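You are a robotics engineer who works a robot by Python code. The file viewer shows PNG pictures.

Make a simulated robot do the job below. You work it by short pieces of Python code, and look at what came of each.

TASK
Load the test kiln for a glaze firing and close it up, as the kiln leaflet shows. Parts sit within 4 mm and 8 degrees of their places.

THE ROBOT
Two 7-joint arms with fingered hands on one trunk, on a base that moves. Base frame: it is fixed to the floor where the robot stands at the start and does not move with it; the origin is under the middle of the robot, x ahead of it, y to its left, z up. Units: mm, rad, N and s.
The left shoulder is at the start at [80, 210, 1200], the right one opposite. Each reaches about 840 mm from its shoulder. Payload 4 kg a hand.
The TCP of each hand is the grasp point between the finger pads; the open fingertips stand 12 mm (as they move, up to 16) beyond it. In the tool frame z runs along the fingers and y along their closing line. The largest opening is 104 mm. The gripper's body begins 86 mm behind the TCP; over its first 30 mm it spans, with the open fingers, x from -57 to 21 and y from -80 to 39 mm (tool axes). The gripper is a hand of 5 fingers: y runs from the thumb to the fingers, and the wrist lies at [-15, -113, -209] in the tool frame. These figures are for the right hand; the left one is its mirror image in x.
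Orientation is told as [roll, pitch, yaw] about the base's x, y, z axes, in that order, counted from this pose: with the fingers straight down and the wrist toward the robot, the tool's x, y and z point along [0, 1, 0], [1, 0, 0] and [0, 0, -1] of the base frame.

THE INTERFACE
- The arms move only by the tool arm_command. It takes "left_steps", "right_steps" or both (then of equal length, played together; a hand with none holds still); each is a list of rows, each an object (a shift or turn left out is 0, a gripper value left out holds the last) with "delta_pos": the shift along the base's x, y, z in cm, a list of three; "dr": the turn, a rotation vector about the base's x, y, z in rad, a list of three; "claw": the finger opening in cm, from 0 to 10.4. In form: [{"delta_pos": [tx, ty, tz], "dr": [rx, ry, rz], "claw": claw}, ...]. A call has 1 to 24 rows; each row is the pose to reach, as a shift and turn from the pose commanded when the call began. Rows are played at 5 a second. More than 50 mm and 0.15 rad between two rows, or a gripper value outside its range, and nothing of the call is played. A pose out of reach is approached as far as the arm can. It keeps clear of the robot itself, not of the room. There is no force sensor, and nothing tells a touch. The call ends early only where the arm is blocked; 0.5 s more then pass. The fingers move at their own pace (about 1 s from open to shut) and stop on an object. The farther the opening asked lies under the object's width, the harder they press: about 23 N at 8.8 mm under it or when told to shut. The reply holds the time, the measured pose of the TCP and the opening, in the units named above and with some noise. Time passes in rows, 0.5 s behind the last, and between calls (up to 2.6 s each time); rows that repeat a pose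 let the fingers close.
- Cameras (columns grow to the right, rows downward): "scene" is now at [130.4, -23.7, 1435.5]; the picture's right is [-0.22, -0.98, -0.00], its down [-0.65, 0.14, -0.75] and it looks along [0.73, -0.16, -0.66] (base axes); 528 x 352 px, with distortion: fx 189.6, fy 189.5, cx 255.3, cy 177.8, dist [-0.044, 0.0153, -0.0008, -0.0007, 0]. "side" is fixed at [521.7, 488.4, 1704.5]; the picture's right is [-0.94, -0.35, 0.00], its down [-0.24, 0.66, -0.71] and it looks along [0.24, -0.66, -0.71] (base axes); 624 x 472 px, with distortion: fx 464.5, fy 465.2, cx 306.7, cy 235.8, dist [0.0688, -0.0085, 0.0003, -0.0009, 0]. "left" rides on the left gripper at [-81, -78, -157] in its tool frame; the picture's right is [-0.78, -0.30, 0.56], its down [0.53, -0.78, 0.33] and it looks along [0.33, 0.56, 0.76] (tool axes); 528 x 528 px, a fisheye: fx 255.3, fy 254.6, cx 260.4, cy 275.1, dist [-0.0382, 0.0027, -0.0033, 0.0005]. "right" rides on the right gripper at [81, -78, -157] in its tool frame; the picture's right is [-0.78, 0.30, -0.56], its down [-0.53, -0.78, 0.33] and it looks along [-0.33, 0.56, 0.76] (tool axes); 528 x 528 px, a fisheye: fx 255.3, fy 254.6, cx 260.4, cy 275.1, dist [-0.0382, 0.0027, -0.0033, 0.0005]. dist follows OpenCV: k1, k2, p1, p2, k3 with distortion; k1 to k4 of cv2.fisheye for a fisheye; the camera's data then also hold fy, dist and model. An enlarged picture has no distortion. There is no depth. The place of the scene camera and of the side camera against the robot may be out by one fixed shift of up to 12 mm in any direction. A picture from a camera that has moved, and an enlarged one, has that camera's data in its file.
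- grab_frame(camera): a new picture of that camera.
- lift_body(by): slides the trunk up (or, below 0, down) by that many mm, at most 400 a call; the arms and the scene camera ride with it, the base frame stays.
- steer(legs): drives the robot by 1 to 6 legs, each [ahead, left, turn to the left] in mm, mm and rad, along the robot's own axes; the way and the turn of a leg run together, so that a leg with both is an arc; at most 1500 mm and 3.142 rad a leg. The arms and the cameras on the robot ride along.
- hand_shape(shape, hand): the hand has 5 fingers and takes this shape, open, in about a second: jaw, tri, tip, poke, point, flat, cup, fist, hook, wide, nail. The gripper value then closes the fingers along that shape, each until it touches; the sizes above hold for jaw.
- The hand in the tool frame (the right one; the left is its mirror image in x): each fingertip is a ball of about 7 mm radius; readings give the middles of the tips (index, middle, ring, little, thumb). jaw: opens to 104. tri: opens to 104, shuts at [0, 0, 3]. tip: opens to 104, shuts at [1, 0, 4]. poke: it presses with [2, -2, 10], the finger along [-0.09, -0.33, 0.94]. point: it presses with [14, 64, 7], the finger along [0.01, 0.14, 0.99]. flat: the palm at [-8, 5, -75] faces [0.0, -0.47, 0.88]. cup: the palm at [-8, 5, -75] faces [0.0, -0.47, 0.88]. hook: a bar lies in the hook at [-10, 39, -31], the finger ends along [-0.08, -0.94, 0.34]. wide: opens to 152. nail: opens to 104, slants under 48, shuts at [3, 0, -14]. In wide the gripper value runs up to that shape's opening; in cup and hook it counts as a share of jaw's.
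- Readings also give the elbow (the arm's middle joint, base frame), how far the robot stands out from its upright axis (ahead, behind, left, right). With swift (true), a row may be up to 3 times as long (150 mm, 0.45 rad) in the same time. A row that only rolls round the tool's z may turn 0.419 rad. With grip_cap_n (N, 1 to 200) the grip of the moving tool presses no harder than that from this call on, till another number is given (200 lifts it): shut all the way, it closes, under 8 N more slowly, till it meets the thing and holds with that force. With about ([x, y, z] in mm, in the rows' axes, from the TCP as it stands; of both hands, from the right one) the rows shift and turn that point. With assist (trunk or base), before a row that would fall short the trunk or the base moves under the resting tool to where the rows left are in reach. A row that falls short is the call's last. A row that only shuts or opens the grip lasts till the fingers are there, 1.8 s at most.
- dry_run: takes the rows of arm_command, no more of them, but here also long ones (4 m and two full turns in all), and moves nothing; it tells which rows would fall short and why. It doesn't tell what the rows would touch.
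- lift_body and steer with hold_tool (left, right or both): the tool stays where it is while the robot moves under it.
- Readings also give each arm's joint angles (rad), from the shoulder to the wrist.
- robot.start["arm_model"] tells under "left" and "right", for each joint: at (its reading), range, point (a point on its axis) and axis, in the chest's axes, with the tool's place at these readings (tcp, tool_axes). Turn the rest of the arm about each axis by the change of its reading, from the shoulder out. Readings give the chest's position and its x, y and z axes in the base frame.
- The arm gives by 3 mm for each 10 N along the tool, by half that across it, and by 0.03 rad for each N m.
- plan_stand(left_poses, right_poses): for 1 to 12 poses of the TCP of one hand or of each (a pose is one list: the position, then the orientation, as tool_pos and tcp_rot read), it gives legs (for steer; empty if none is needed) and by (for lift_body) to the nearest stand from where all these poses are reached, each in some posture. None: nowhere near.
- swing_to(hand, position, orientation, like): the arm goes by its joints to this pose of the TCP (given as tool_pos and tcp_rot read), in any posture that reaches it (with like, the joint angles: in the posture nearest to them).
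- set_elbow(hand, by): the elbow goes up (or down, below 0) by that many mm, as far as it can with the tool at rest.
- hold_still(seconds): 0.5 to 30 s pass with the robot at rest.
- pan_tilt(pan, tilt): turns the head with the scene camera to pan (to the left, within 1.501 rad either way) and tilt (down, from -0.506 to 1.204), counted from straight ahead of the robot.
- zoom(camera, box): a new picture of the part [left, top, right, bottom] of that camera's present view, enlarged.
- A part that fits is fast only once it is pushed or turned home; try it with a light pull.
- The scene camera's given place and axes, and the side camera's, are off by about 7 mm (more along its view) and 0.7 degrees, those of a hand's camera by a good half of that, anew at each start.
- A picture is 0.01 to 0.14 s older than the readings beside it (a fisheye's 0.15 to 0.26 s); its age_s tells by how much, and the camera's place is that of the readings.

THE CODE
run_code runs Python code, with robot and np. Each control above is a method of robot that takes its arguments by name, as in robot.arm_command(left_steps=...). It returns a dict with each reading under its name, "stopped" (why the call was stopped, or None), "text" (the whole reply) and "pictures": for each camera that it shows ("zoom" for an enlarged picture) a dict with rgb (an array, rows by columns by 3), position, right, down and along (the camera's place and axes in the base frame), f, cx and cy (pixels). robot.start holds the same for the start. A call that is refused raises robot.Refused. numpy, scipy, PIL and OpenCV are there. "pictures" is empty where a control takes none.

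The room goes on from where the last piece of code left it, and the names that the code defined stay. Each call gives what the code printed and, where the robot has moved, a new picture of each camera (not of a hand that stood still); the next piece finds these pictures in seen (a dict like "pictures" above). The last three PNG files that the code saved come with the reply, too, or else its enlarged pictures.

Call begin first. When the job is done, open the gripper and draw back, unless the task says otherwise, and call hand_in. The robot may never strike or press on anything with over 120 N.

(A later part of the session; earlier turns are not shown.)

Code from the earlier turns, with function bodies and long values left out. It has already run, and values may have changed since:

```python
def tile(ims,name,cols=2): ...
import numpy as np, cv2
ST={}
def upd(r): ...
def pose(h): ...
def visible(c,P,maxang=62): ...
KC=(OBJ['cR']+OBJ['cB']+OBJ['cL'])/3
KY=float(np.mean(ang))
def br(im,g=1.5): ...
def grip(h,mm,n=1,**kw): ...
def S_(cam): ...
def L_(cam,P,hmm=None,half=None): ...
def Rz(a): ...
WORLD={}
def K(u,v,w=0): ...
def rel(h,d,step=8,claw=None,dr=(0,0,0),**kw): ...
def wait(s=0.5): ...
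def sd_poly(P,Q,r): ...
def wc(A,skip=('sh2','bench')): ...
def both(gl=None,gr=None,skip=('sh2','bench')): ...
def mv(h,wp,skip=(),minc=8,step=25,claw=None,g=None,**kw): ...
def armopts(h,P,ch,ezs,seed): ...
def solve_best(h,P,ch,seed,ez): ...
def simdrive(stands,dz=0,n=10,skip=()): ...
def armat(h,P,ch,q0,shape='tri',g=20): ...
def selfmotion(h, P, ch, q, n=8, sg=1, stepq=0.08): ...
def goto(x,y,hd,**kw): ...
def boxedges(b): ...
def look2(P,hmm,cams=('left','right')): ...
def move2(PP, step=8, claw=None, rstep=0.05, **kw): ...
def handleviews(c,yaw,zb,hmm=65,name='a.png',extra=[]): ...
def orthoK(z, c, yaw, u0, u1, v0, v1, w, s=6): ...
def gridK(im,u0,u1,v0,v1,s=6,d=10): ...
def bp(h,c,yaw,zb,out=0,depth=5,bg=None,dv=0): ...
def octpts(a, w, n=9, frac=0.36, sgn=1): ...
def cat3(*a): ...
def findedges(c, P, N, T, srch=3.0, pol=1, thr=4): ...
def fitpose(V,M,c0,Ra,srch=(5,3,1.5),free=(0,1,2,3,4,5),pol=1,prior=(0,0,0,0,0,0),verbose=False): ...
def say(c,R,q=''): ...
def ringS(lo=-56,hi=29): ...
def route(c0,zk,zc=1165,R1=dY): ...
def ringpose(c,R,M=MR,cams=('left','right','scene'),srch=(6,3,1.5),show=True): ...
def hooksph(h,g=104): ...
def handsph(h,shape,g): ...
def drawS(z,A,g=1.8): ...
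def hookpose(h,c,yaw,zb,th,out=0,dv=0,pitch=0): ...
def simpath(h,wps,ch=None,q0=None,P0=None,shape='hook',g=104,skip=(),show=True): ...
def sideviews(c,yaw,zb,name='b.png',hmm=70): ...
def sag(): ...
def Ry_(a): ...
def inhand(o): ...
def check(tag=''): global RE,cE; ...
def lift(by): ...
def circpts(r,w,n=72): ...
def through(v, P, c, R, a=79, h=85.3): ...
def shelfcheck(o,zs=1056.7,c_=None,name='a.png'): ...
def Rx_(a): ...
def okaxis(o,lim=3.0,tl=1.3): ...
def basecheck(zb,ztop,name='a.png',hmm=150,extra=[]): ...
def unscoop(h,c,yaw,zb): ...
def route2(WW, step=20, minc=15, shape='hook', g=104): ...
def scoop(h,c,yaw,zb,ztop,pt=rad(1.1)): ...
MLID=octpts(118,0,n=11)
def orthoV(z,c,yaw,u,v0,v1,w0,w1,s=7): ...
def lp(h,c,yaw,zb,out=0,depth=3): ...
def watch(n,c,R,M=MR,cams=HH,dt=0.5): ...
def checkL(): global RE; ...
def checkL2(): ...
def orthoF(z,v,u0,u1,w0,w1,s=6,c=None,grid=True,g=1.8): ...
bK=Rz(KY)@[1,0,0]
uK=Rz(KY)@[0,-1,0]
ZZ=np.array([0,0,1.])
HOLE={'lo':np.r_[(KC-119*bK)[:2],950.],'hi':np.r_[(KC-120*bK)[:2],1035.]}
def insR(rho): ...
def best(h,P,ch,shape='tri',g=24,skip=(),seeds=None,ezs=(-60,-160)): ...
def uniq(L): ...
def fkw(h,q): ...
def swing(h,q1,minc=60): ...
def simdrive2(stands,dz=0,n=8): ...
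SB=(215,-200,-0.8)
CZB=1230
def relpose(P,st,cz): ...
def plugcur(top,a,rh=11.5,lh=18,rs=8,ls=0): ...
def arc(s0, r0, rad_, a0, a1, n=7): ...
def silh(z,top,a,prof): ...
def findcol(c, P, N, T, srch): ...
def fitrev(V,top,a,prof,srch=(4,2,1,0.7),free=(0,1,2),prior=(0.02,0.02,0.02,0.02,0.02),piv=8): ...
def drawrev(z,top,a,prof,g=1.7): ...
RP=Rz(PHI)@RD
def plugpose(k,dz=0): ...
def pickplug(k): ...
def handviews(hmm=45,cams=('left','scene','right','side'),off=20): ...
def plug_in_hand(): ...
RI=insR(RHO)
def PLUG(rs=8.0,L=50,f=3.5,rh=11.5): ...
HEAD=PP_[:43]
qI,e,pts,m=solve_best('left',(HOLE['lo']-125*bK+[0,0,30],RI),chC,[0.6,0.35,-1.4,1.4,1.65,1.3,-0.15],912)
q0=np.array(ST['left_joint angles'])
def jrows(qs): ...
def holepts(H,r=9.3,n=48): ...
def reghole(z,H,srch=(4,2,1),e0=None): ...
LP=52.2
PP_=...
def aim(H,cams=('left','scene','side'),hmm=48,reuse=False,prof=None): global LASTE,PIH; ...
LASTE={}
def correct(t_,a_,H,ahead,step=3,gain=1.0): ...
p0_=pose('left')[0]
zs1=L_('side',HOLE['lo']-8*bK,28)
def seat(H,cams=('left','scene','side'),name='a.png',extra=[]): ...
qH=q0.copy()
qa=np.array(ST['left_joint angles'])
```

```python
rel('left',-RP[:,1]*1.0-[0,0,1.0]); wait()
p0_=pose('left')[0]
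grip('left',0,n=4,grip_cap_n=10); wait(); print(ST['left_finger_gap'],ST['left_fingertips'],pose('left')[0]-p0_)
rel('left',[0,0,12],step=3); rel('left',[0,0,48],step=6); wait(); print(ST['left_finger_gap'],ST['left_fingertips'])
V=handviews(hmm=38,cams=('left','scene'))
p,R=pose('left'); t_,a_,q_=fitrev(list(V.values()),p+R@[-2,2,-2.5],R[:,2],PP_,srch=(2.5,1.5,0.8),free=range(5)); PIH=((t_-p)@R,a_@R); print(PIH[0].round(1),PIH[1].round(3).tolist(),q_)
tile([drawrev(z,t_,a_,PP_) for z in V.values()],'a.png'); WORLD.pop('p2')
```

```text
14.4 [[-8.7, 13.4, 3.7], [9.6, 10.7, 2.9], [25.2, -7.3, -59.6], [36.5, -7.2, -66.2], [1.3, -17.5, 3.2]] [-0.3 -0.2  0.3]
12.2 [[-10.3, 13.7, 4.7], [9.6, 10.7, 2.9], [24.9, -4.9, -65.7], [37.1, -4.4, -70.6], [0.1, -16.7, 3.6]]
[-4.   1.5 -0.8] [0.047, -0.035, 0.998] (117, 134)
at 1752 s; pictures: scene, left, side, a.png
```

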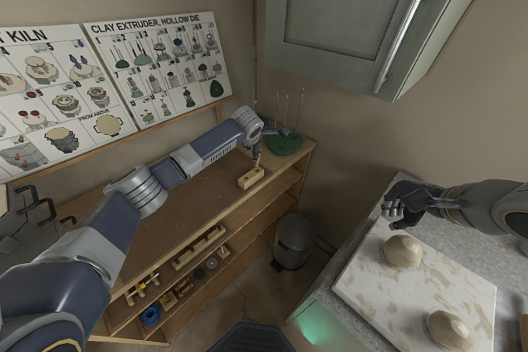

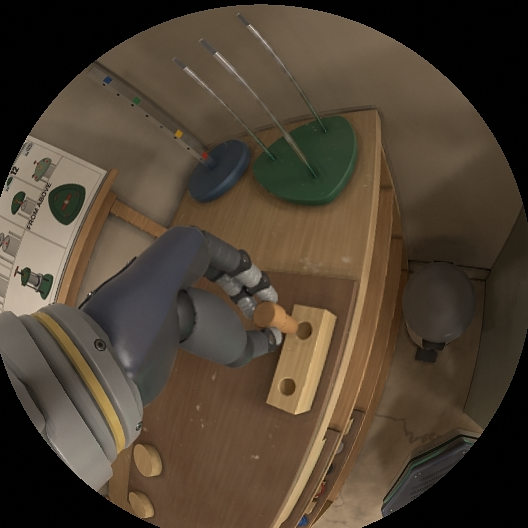

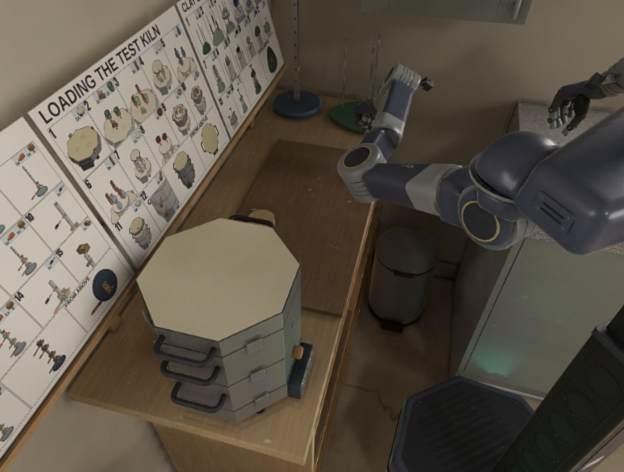

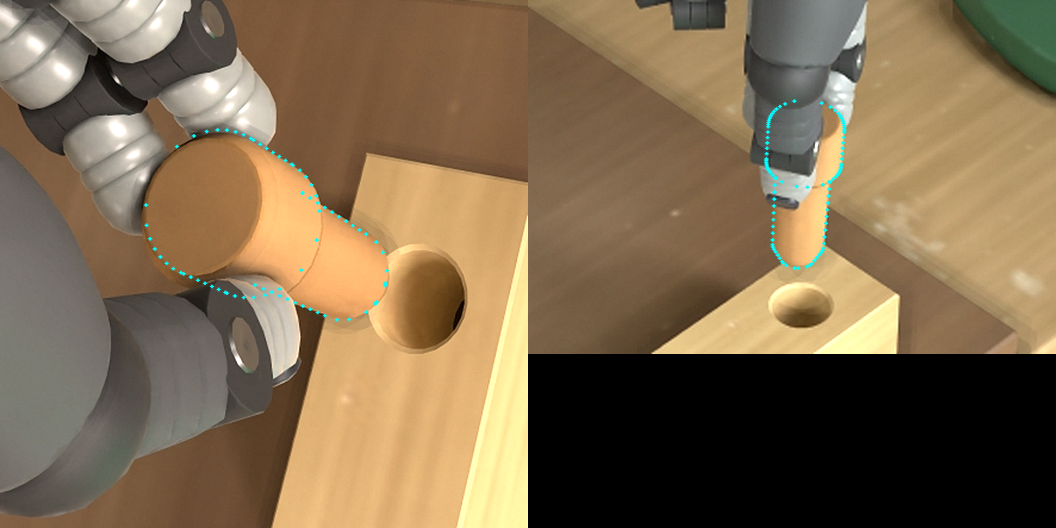

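```python
ims=[]
for i in range(4):
    r_=plug_in_hand(); print(ST['t'],r_[0].round(1),r_[1].round(3).tolist(),r_[2],ST['left_finger_gap'],np.array(ST['left_fingertips'])[[0,1,4]].tolist()); ims.append(br(r_[3],1.6)); wait(2)
tile(ims,'a.png')
```

```text
1752.3 [-4.2  1.2 -0.9] [0.045, -0.031, 0.999] (57, 63) 12.2 [[-10.3, 13.7, 4.7], [9.6, 10.7, 2.9], [0.1, -16.7, 3.6]]
1754.3 [-4.4  1.1 -1.1] [0.045, -0.033, 0.998] (55, 63) 12.2 [[-10.3, 13.7, 4.7], [9.6, 10.7, 2.9], [0.1, -16.7, 3.6]]
1756.3 [-4.2  1.6 -0.9] [0.044, -0.041, 0.998] (55, 62) 11.6 [[-9.1, 15.7, 5.1], [9.6, 10.7, 2.9], [-0.2, -15.7, 2.8]]
1758.3 [-4.4  1.2 -1.2] [0.034, -0.04, 0.999] (55, 62) 11.0 [[-9.1, 15.7, 5.1], [9.1, 11.3, 3.7], [0.3, -16.1, 3.2]]
at 1760 s; pictures: scene, side, a.png
```

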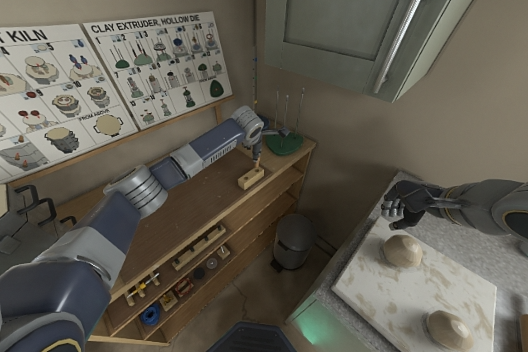

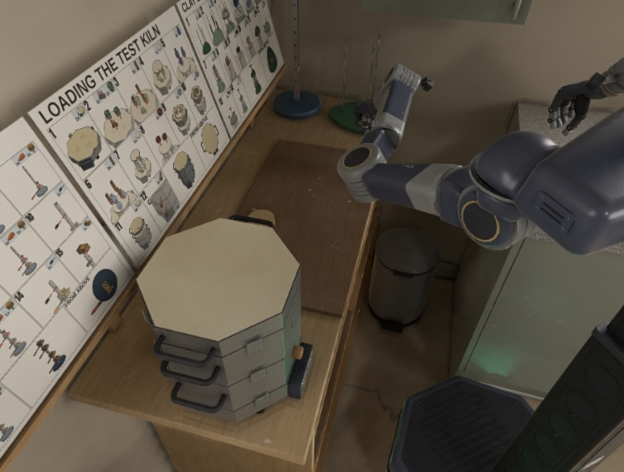

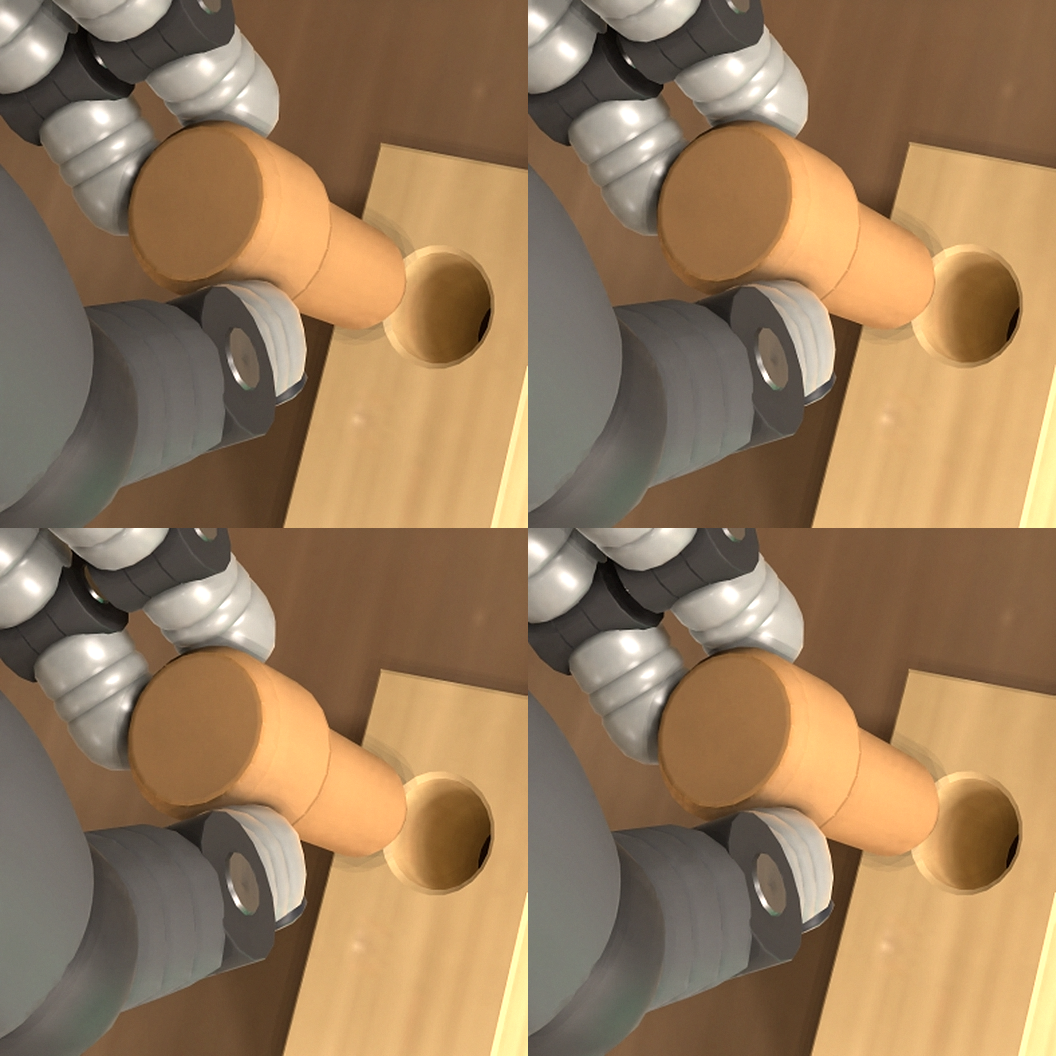

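```python
mv('left',[fkw('left',qH)],minc=30,step=12)
assert simdrive2([(150,-192,-0.6,0),(40,-185,-0.4,0)])>45
goto(150,-192,-0.6); goto(40,-185,-0.4); both(skip=()); print(ST['left_finger_gap'])
qa=np.array(ST['left_joint angles'])
for f in(0.25,0.42,0.61,0.8,1.0):
    swing('left',qa+(qI-qa)*f); print(ST['left_finger_gap']); assert ST['left_finger_gap']>7
r_=plug_in_hand(); print(r_[0].round(1),r_[1].round(3).tolist(),r_[2])
assert simdrive2([(40,-185,0.15,0)],n=14)>45
p,R=pose('left'); tip=p+R[:,2]*52; x0,y0,h0=ST['robot x, y, heading']
c_=min(wc(np.r_[Rz(a)@(tip-[x0,y0,0])+[x0,y0,0],8][None],()) for a in np.linspace(0,0.55,20)); print(c_); assert c_[0]>25
goto(40,-185,0.15); r=upd(robot.lift_body(by=45)); wait(); both(skip=())
upd(robot.pan_tilt(pan=0.25,tilt=0.62))
mv('left',[(HOLE['hi']-(51+25)*bK,RI)],minc=10,step=10); print(ST['left_joint angles'])
t_,a_,VZ=aim(HOLE['hi'])
```

```text
clearance (69.1, 'block', [731.0, -643.0, 979.0]) joint margin 0.54 q [0.35, 1.3, -1.13, 1.32, 0.71, -1.46, 0.8] elbow [ 688. -222. 1141.]
drive clearance {'left': (82.5, 'kr_t12'), 'right': (77.3, 'counter')}
base [152.9, -195.4, -0.608] None
base [40.0, -186.0, -0.399] None
pair 247 L (152.5, 'kr_body') (246.0, 'v2') R (77.7, 'counter') elbows [478.5, -13.6, 1144.9] [-41.8, -681.4, 1119.2] chest 1227.0
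10.9
left None [0.459, 1.082, -1.248, 1.393, 0.972, -0.749, 0.559] [ 594.  -450.1 1002.6] [452.5, 13.1, 1079.5]
10.9
left None [0.504, 0.904, -1.288, 1.422, 1.143, -0.288, 0.358] [ 567.6 -485.7 1031.1] [422.0, 21.4, 1036.3]
12.4
left None [0.56, 0.684, -1.316, 1.464, 1.223, 0.218, 0.232] [ 577.4 -466.6 1076.7] [370.5, 27.0, 992.5]
13.1
left None [0.609, 0.461, -1.342, 1.504, 1.421, 0.728, -0.014] [ 612.2 -382.4 1078.1] [317.2, 24.7, 954.9]
13.1
left None [0.679, 0.271, -1.417, 1.536, 1.62, 1.288, -0.227] [ 616.2 -259.4 1011.2] [262.0, 17.2, 937.6]
13.1
[-2.3  0.4 -1.3] [0.023, -0.042, 0.999] (56, 64)
drive clearance {'left': (87.9, 'kr_body'), 'right': (77.7, 'counter')}
(46.6, 'kr_body')
base [36.8, -183.9, 0.151] None
pair 245 L (111.8, 'kr_body') (170.0, 'kiln') R (122.7, 'counter') elbows [123.2, 105.5, 981.7] [231.5, -648.9, 1162.9] chest 1271.5
clearance (64.5, 'kr_body', [619.0, 56.0, 1035.0]) joint margin 0.65 q [0.41, 0.45, -1.27, 1.3, 1.76, 1.35, -0.11] elbow [180. 120. 999.]
[0.429, 0.429, -1.262, 1.319, 1.738, 1.335, -0.12]
left [-0.2  0.9  1.5] (48, 48); scene [-0.4  1.2  0. ] (48, 48); side [-0.3  0.3 -0.3] (34, 36); 
 tip (u,up,ahead) [ -1.7   2.2 -27. ] axis lean deg (u,up) [-1.6 -2.8] (170, 201) in hand [-3.3  0.9 -2. ] gap 13.1
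at 1784 s; pictures: scene, right, left, side, a.png
```

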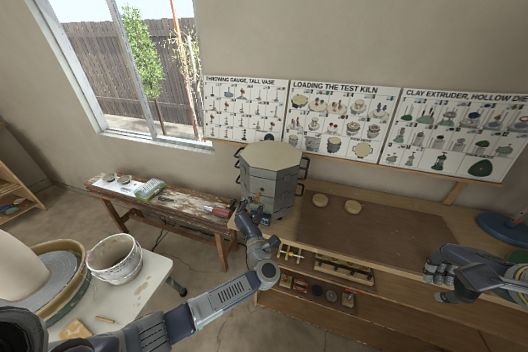

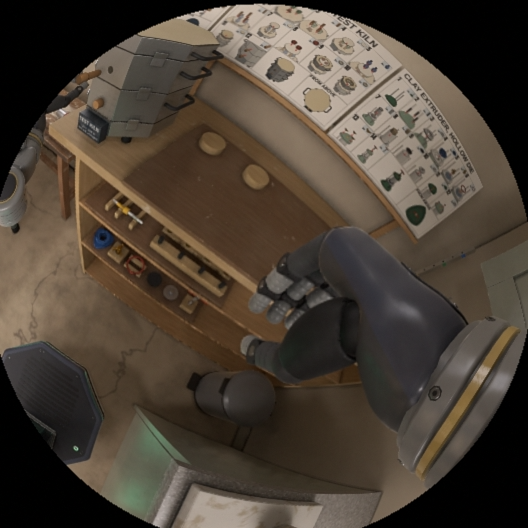

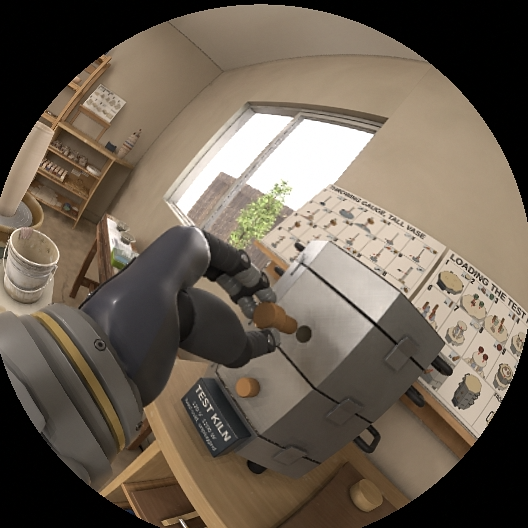

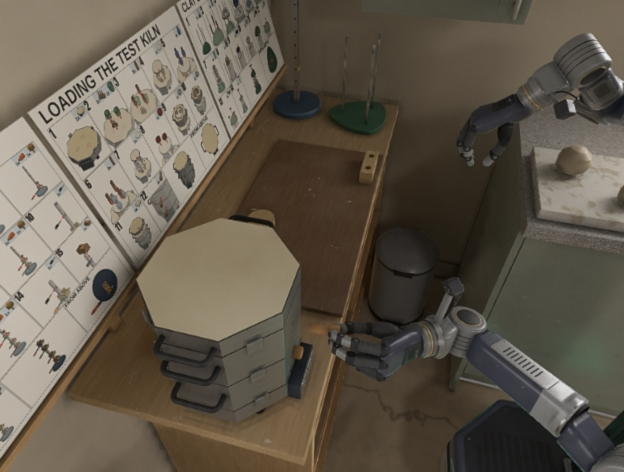

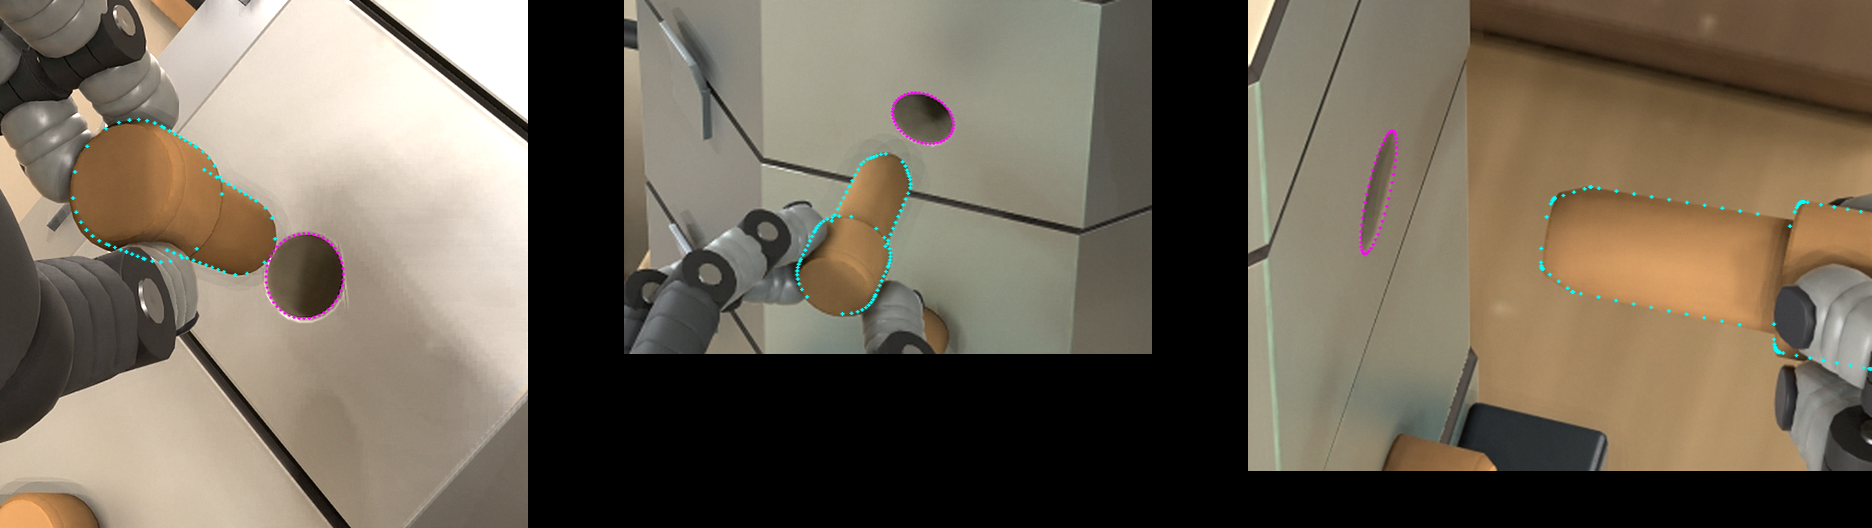

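```python
correct(t_,a_,HOLE['hi'],-14)
t_,a_,VZ=aim(HOLE['hi']); correct(t_,a_,HOLE['hi'],-4,gain=0.6)
t_,a_,VZ=aim(HOLE['hi'],cams=('scene','side'),hmm=42,reuse=True)
```

```text
left [-0.3  1.1  1.9] (33, 33); scene [-0.3  1.2  0.2] (39, 42); side [-0.3  0.3 -0.2] (31, 33); 
 tip (u,up,ahead) [  1.3   0.6 -13.7] axis lean deg (u,up) [1.2 0.8] (177, 210) in hand [-4.6  1.1 -1.7] gap 12.6
scene [-0.3  1.2  0.2] ; side [-0.3  0.3 -0.2] ; 
 tip (u,up,ahead) [-2.1  0.1 -4.3] axis lean deg (u,up) [-0.7  1.5] (128, 145) in hand [-3.1  0.7 -2.6] gap 12.6
at 1788 s; pictures: scene, left, side, a.png
```

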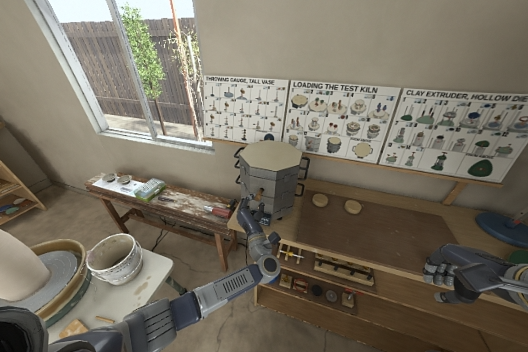

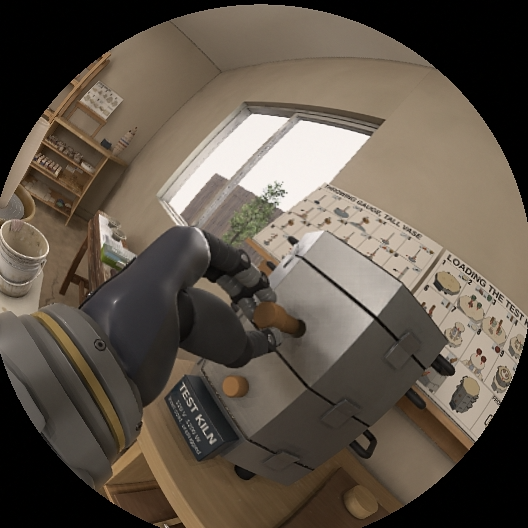

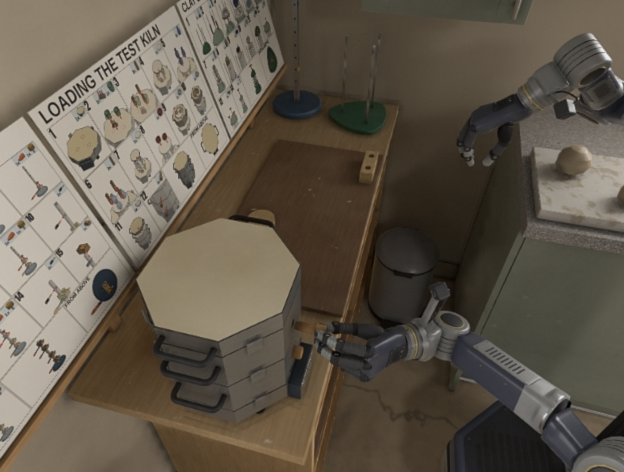

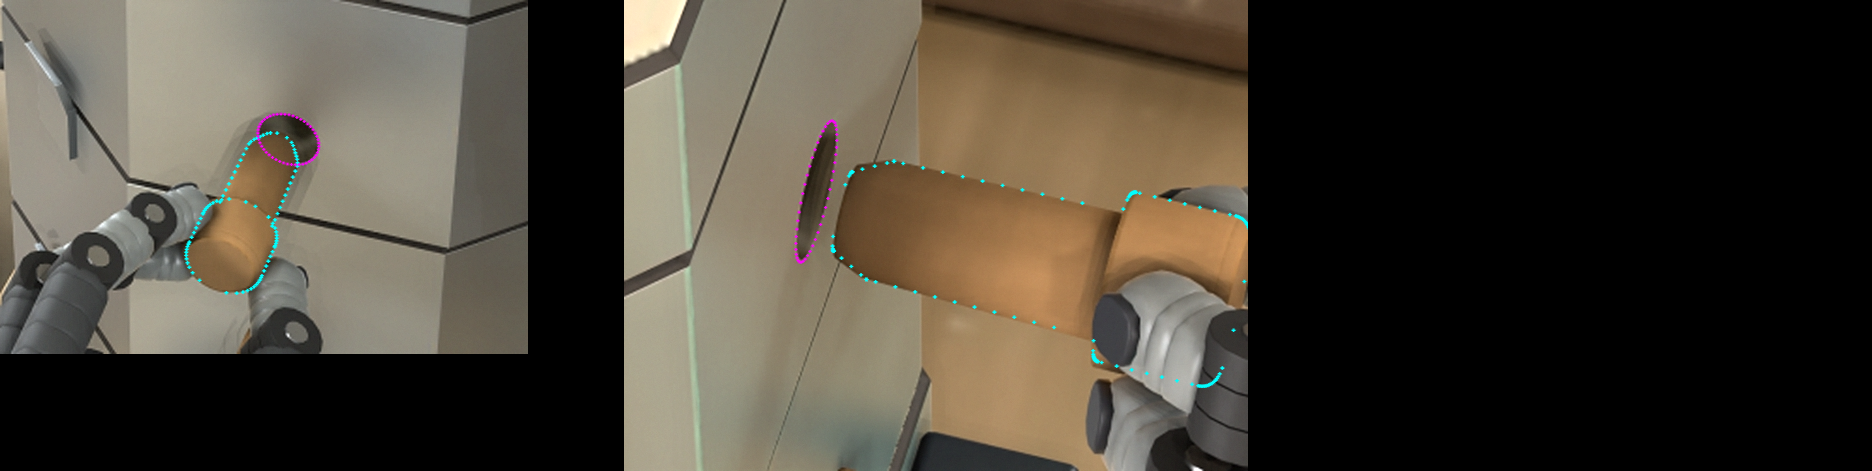

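```python
H_=HOLE['hi']
rel('left',bK*3.3+uK*1.5,step=1.5); wait()
t_,a_,VZ=aim(H_,cams=('scene','side'),hmm=42,reuse=True); d=t_+LP*a_-H_; assert np.hypot(d@uK,d[2])<2.3
rel('left',bK*(15-d@bK)-0.5*(d@uK)*uK-0.5*d[2]*ZZ,step=2); wait()
t_,a_,VZ=aim(H_,cams=('scene','side'),hmm=40,reuse=True); d=t_+LP*a_-H_; assert abs(d@bK-15)<2.5
e=t_-H_
rel('left',bK*(33-d@bK)-0.5*(e@uK)*uK-0.5*e[2]*ZZ,step=2); wait()
t_,a_,VZ=aim(H_,cams=('scene','side'),hmm=40,reuse=True)
```

```text
scene [-0.3  1.2  0.2] ; side [-0.3  0.3 -0.2] ; 
 tip (u,up,ahead) [-0.7  0.2 -0.9] axis lean deg (u,up) [-0.7  1.9] (116, 134) in hand [-5.3  0.5 -3.2] gap 12.6
scene [-0.3  1.2  0.2] ; side [-0.3  0.3 -0.2] ; 
 tip (u,up,ahead) [-0.  -0.1 14.8] axis lean deg (u,up) [-0.8  2.2] (84, 104) in hand [-4.1 -0.5 -1.9] gap 12.6
scene [-0.3  1.2  0.2] ; side [-0.3  0.3 -0.2] ; 
 tip (u,up,ahead) [-4.8  9.4 31.6] axis lean deg (u,up) [-5.6 11.3] (89, 105) in hand [-3.4  0.2 -1.6] gap 12.2
at 1794 s; pictures: scene, left, side, a.png
```

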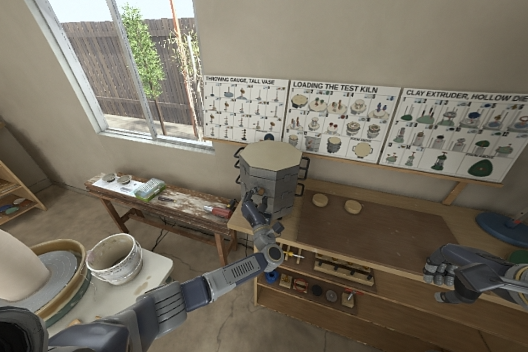

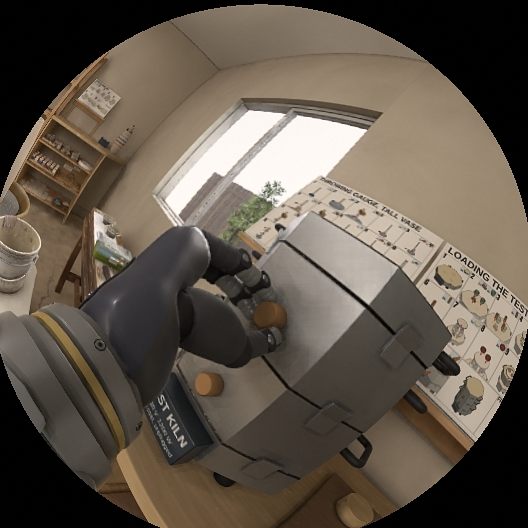

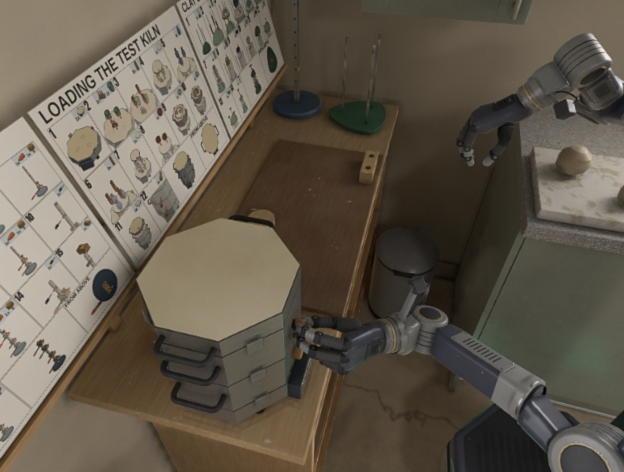

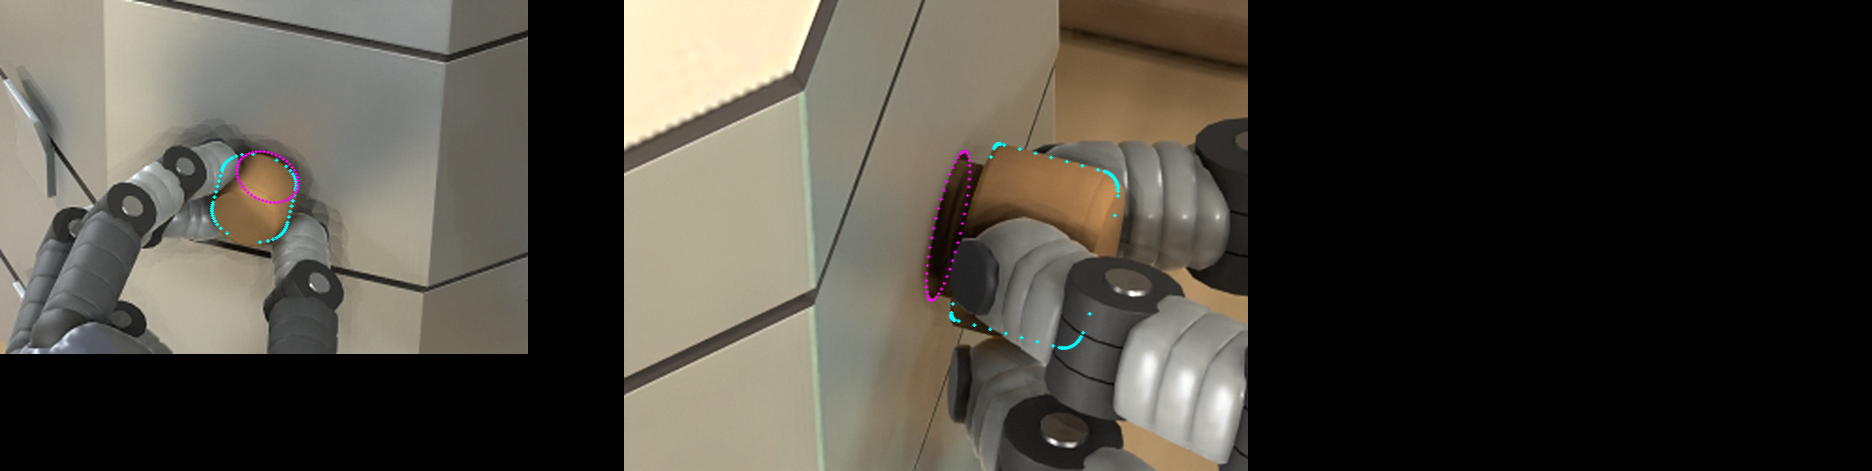

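```python
p0_=pose('left')[0]
rel('left',bK*4.2,step=1.1); wait(); print((pose('left')[0]-p0_)@np.c_[uK,ZZ,bK])
S_('side'); zs1=L_('side',H_-8*bK,28)
grip('left',32,n=3); wait()
rel('left',-bK*50,step=5); wait()
seat(H_,extra=[br(zs1,1.7)])
```

```text
[-0.7  1.6  4.6]
shoulder (u,up,ahead) [ 0.5  0.1 -0.1] lean deg [ 2.6 -1.4] (85, 112)
at 1801 s; pictures: scene, left, side, a.png
```

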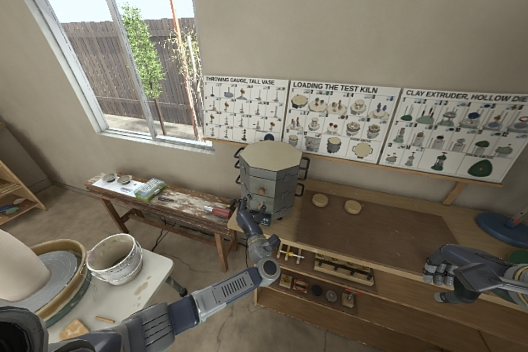

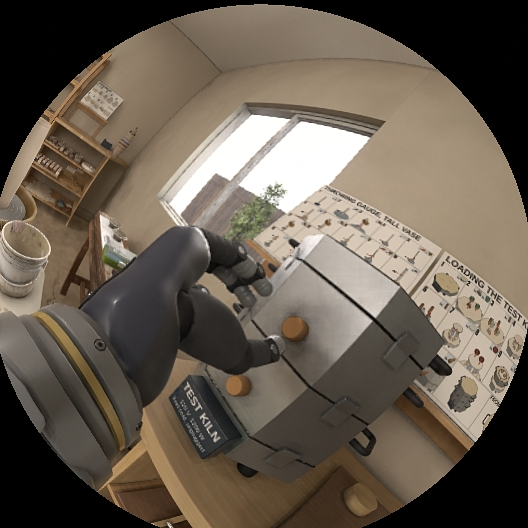

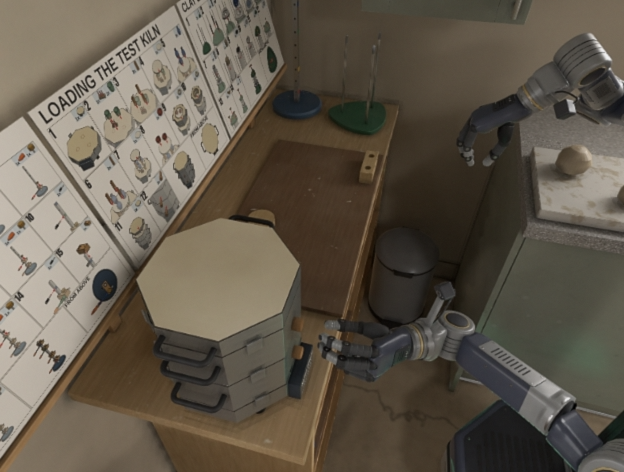

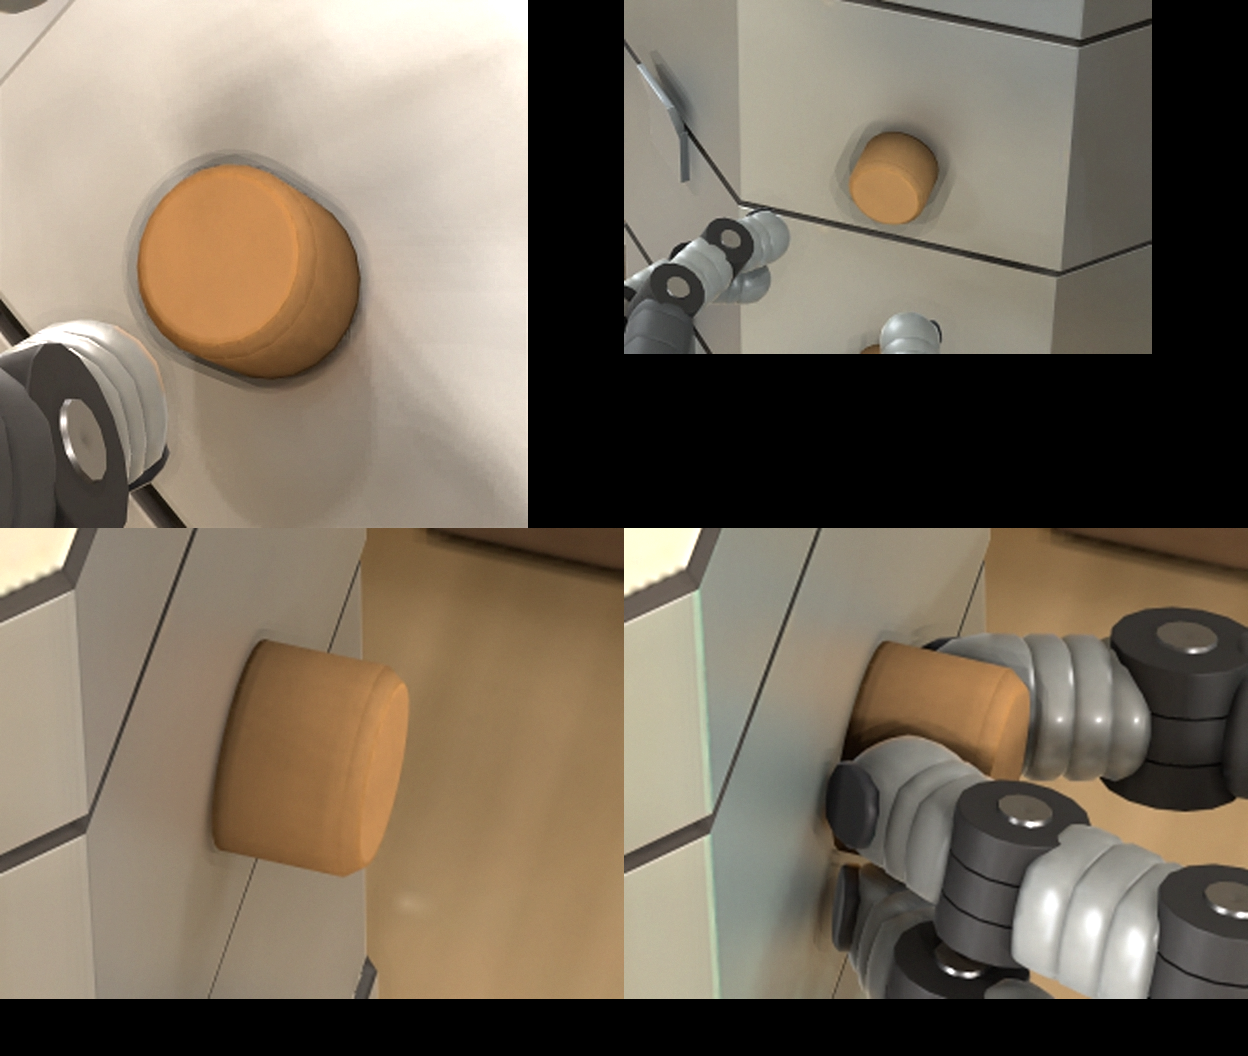

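```python
mv('left',[(H_-135*bK+[0,0,10],RI)],minc=10,step=12)
upd(robot.arm_command(left_steps=[{'claw':8.0}]*3,right_steps=[{'claw':8.0}]*3,grip_cap_n=200))
assert simdrive2([(0,-185,0.15,0)],n=3)>45
goto(0,-185,0.15); wait(8); both(skip=())
for k in('lo','hi'):
    S_('side'); z=L_('side',HOLE[k]-8*bK,28); z['position']=z['position']+np.array([-0.1,-0.05,0.05]); t_,a_,q_=fitrev([z],HOLE[k]-16*bK,bK,HEAD,srch=(3,2,1.2,0.7),free=(2,0)); print(k,((t_+16*a_-HOLE[k])@np.c_[uK,ZZ,bK]).round(1),q_)
o=ringpose(np.r_[KC[:2],1130.],Rz(KY),M=MLID,cams=('side','scene'))
ims=[]
for cam in('side','scene','left','right'):
    c=S_(cam)
    if visible(c,K(0,-40,80),20): z=L_(cam,K(0,-40,80),190); k=800/z['rgb'].shape[1]; ims.append(cv2.resize(br(z,1.5),None,fx=k,fy=k,interpolation=cv2.INTER_CUBIC))
tile(ims,'a.png')
S_('side'); S_('left')
tile([br(L_('side',K(-60,-100,0),45),1.7),br(L_('left',K(50,-110,20),70),1.5),br(L_('side',K(-60,-100,85),45),1.7),br(L_('left',K(50,-110,140),70),1.5)],'b.png')
```

```text
clearance (61.3, 'kr_body', [622.0, 56.0, 1034.0]) joint margin 0.66 q [0.74, 0.21, -1.46, 1.52, 1.55, 1.27, -0.19] elbow [107.  96. 979.]
drive clearance {'left': (133.8, 'kr_body'), 'right': (123.8, 'counter')}
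base [3.1, -185.3, 0.153] None
pair 250 L (158.1, 'kr_body') (191.0, 'kiln') R (124.0, 'counter') elbows [67.1, 94.0, 976.0] [192.3, -649.0, 1163.0] chest 1272.3
lo [-0.  -0.4 -0. ] (47, 64)
hi [-0.   1.5 -0.1] (47, 71)
side c [814.0, 72.8, 1132.8] tilt(x,y) -0.28,-0.33 yaw 0.0844 (68, 88, 0.17)
scene c [817.1, 73.4, 1129.9] tilt(x,y) 0.60,-0.13 yaw 0.0773 (38, 70, 0.56)
at 1815 s; pictures: scene, right, left, side, a.png, b.png
```

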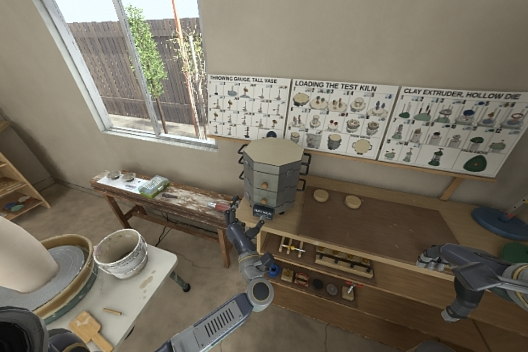

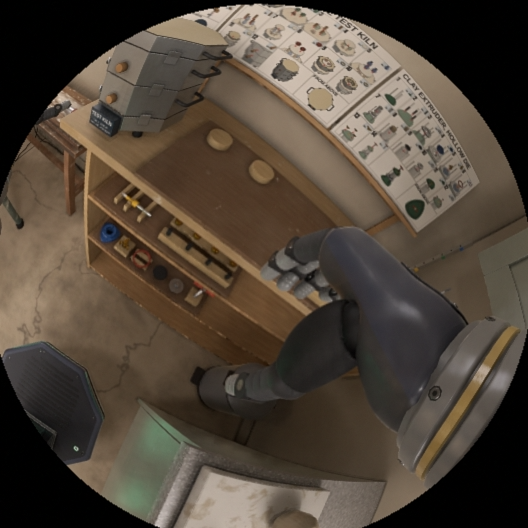

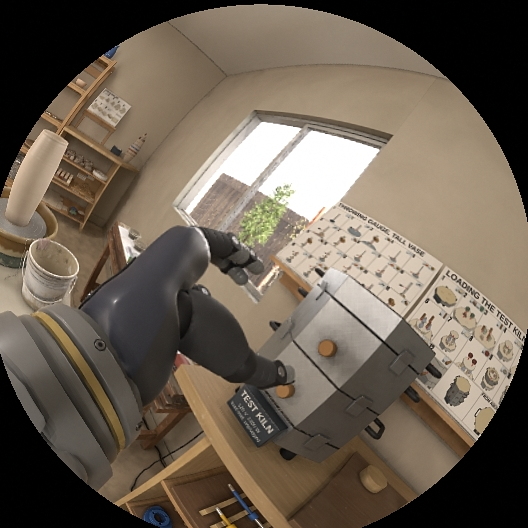

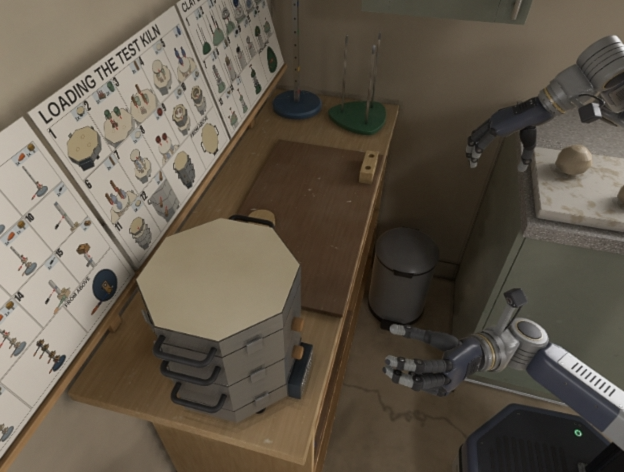

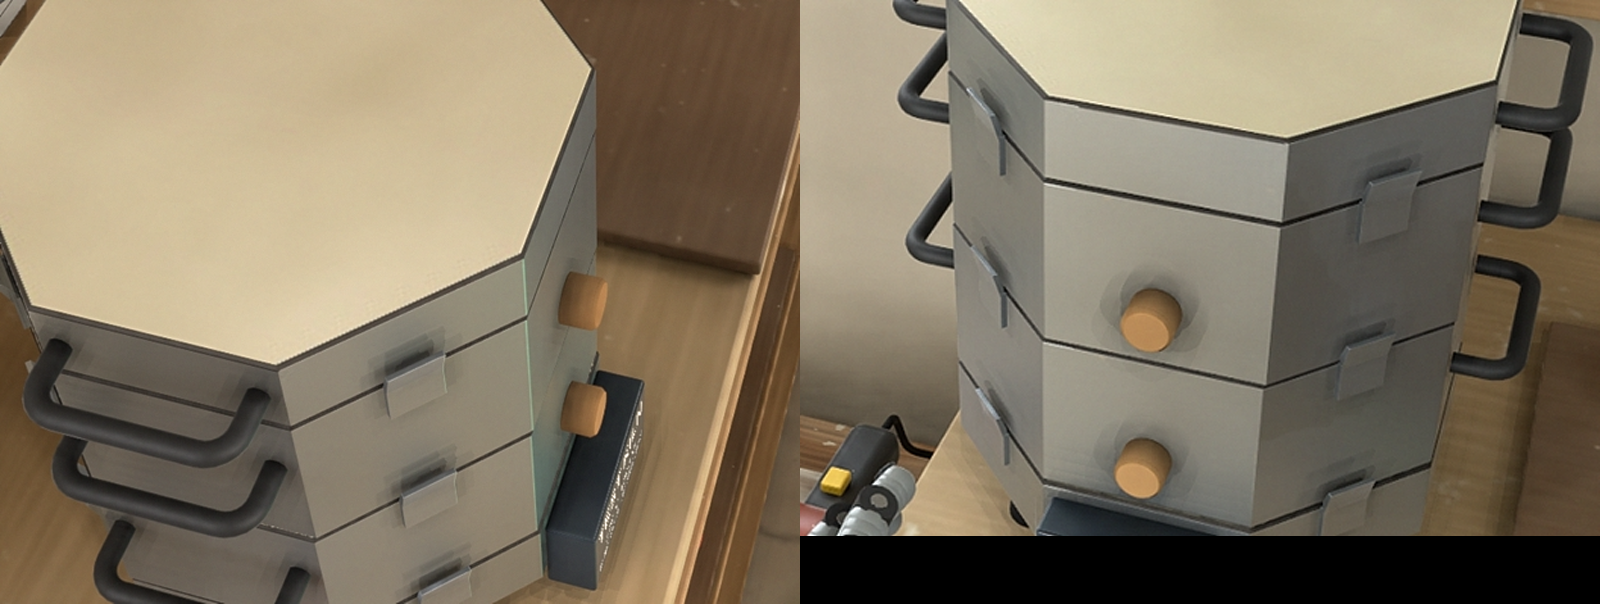

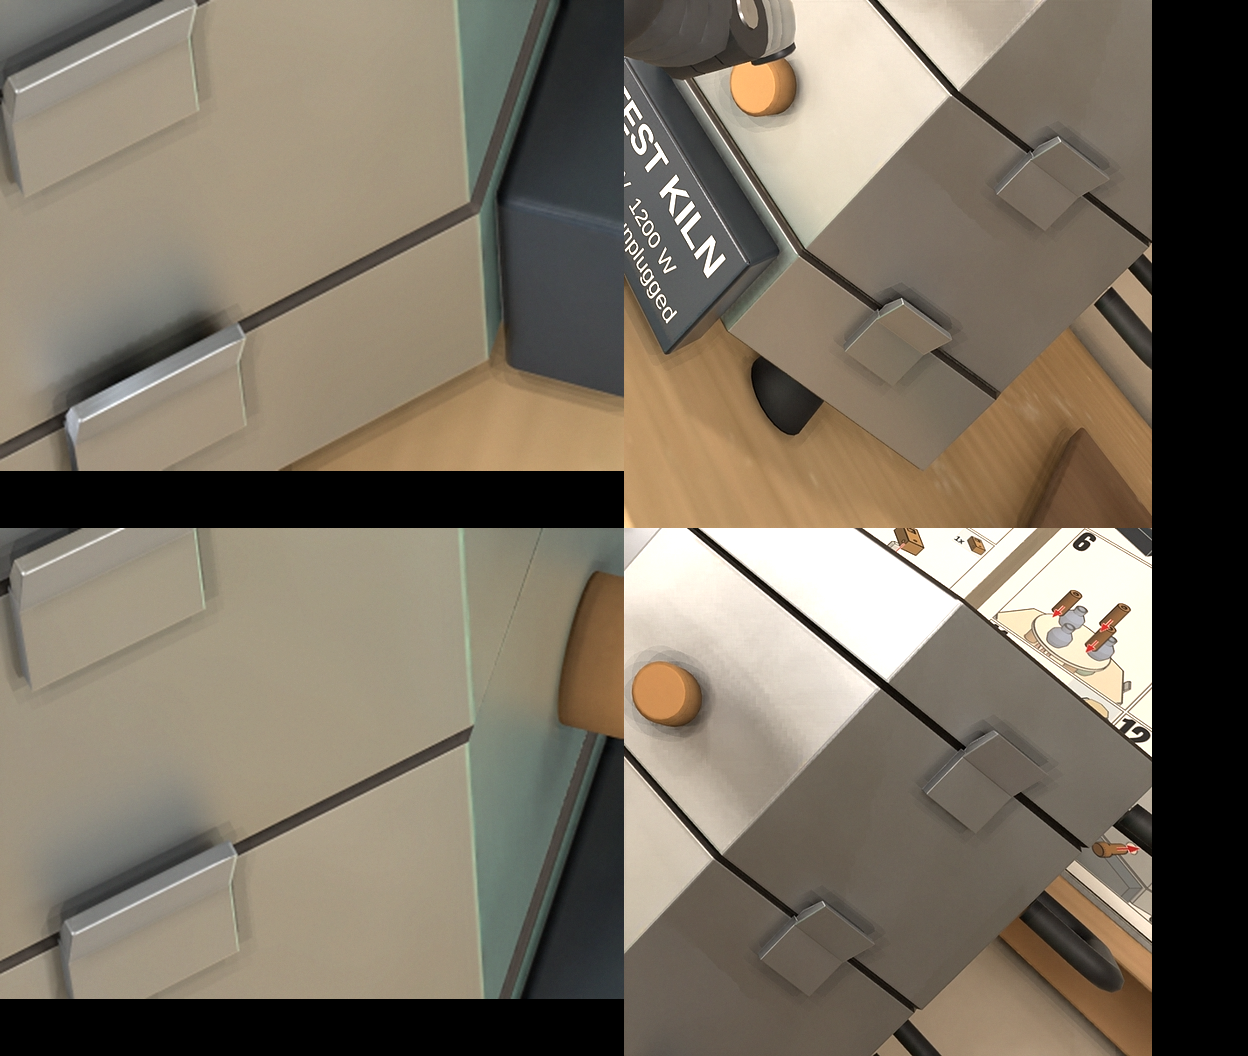

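Request:
hand_in()

```text
Handed in.
```

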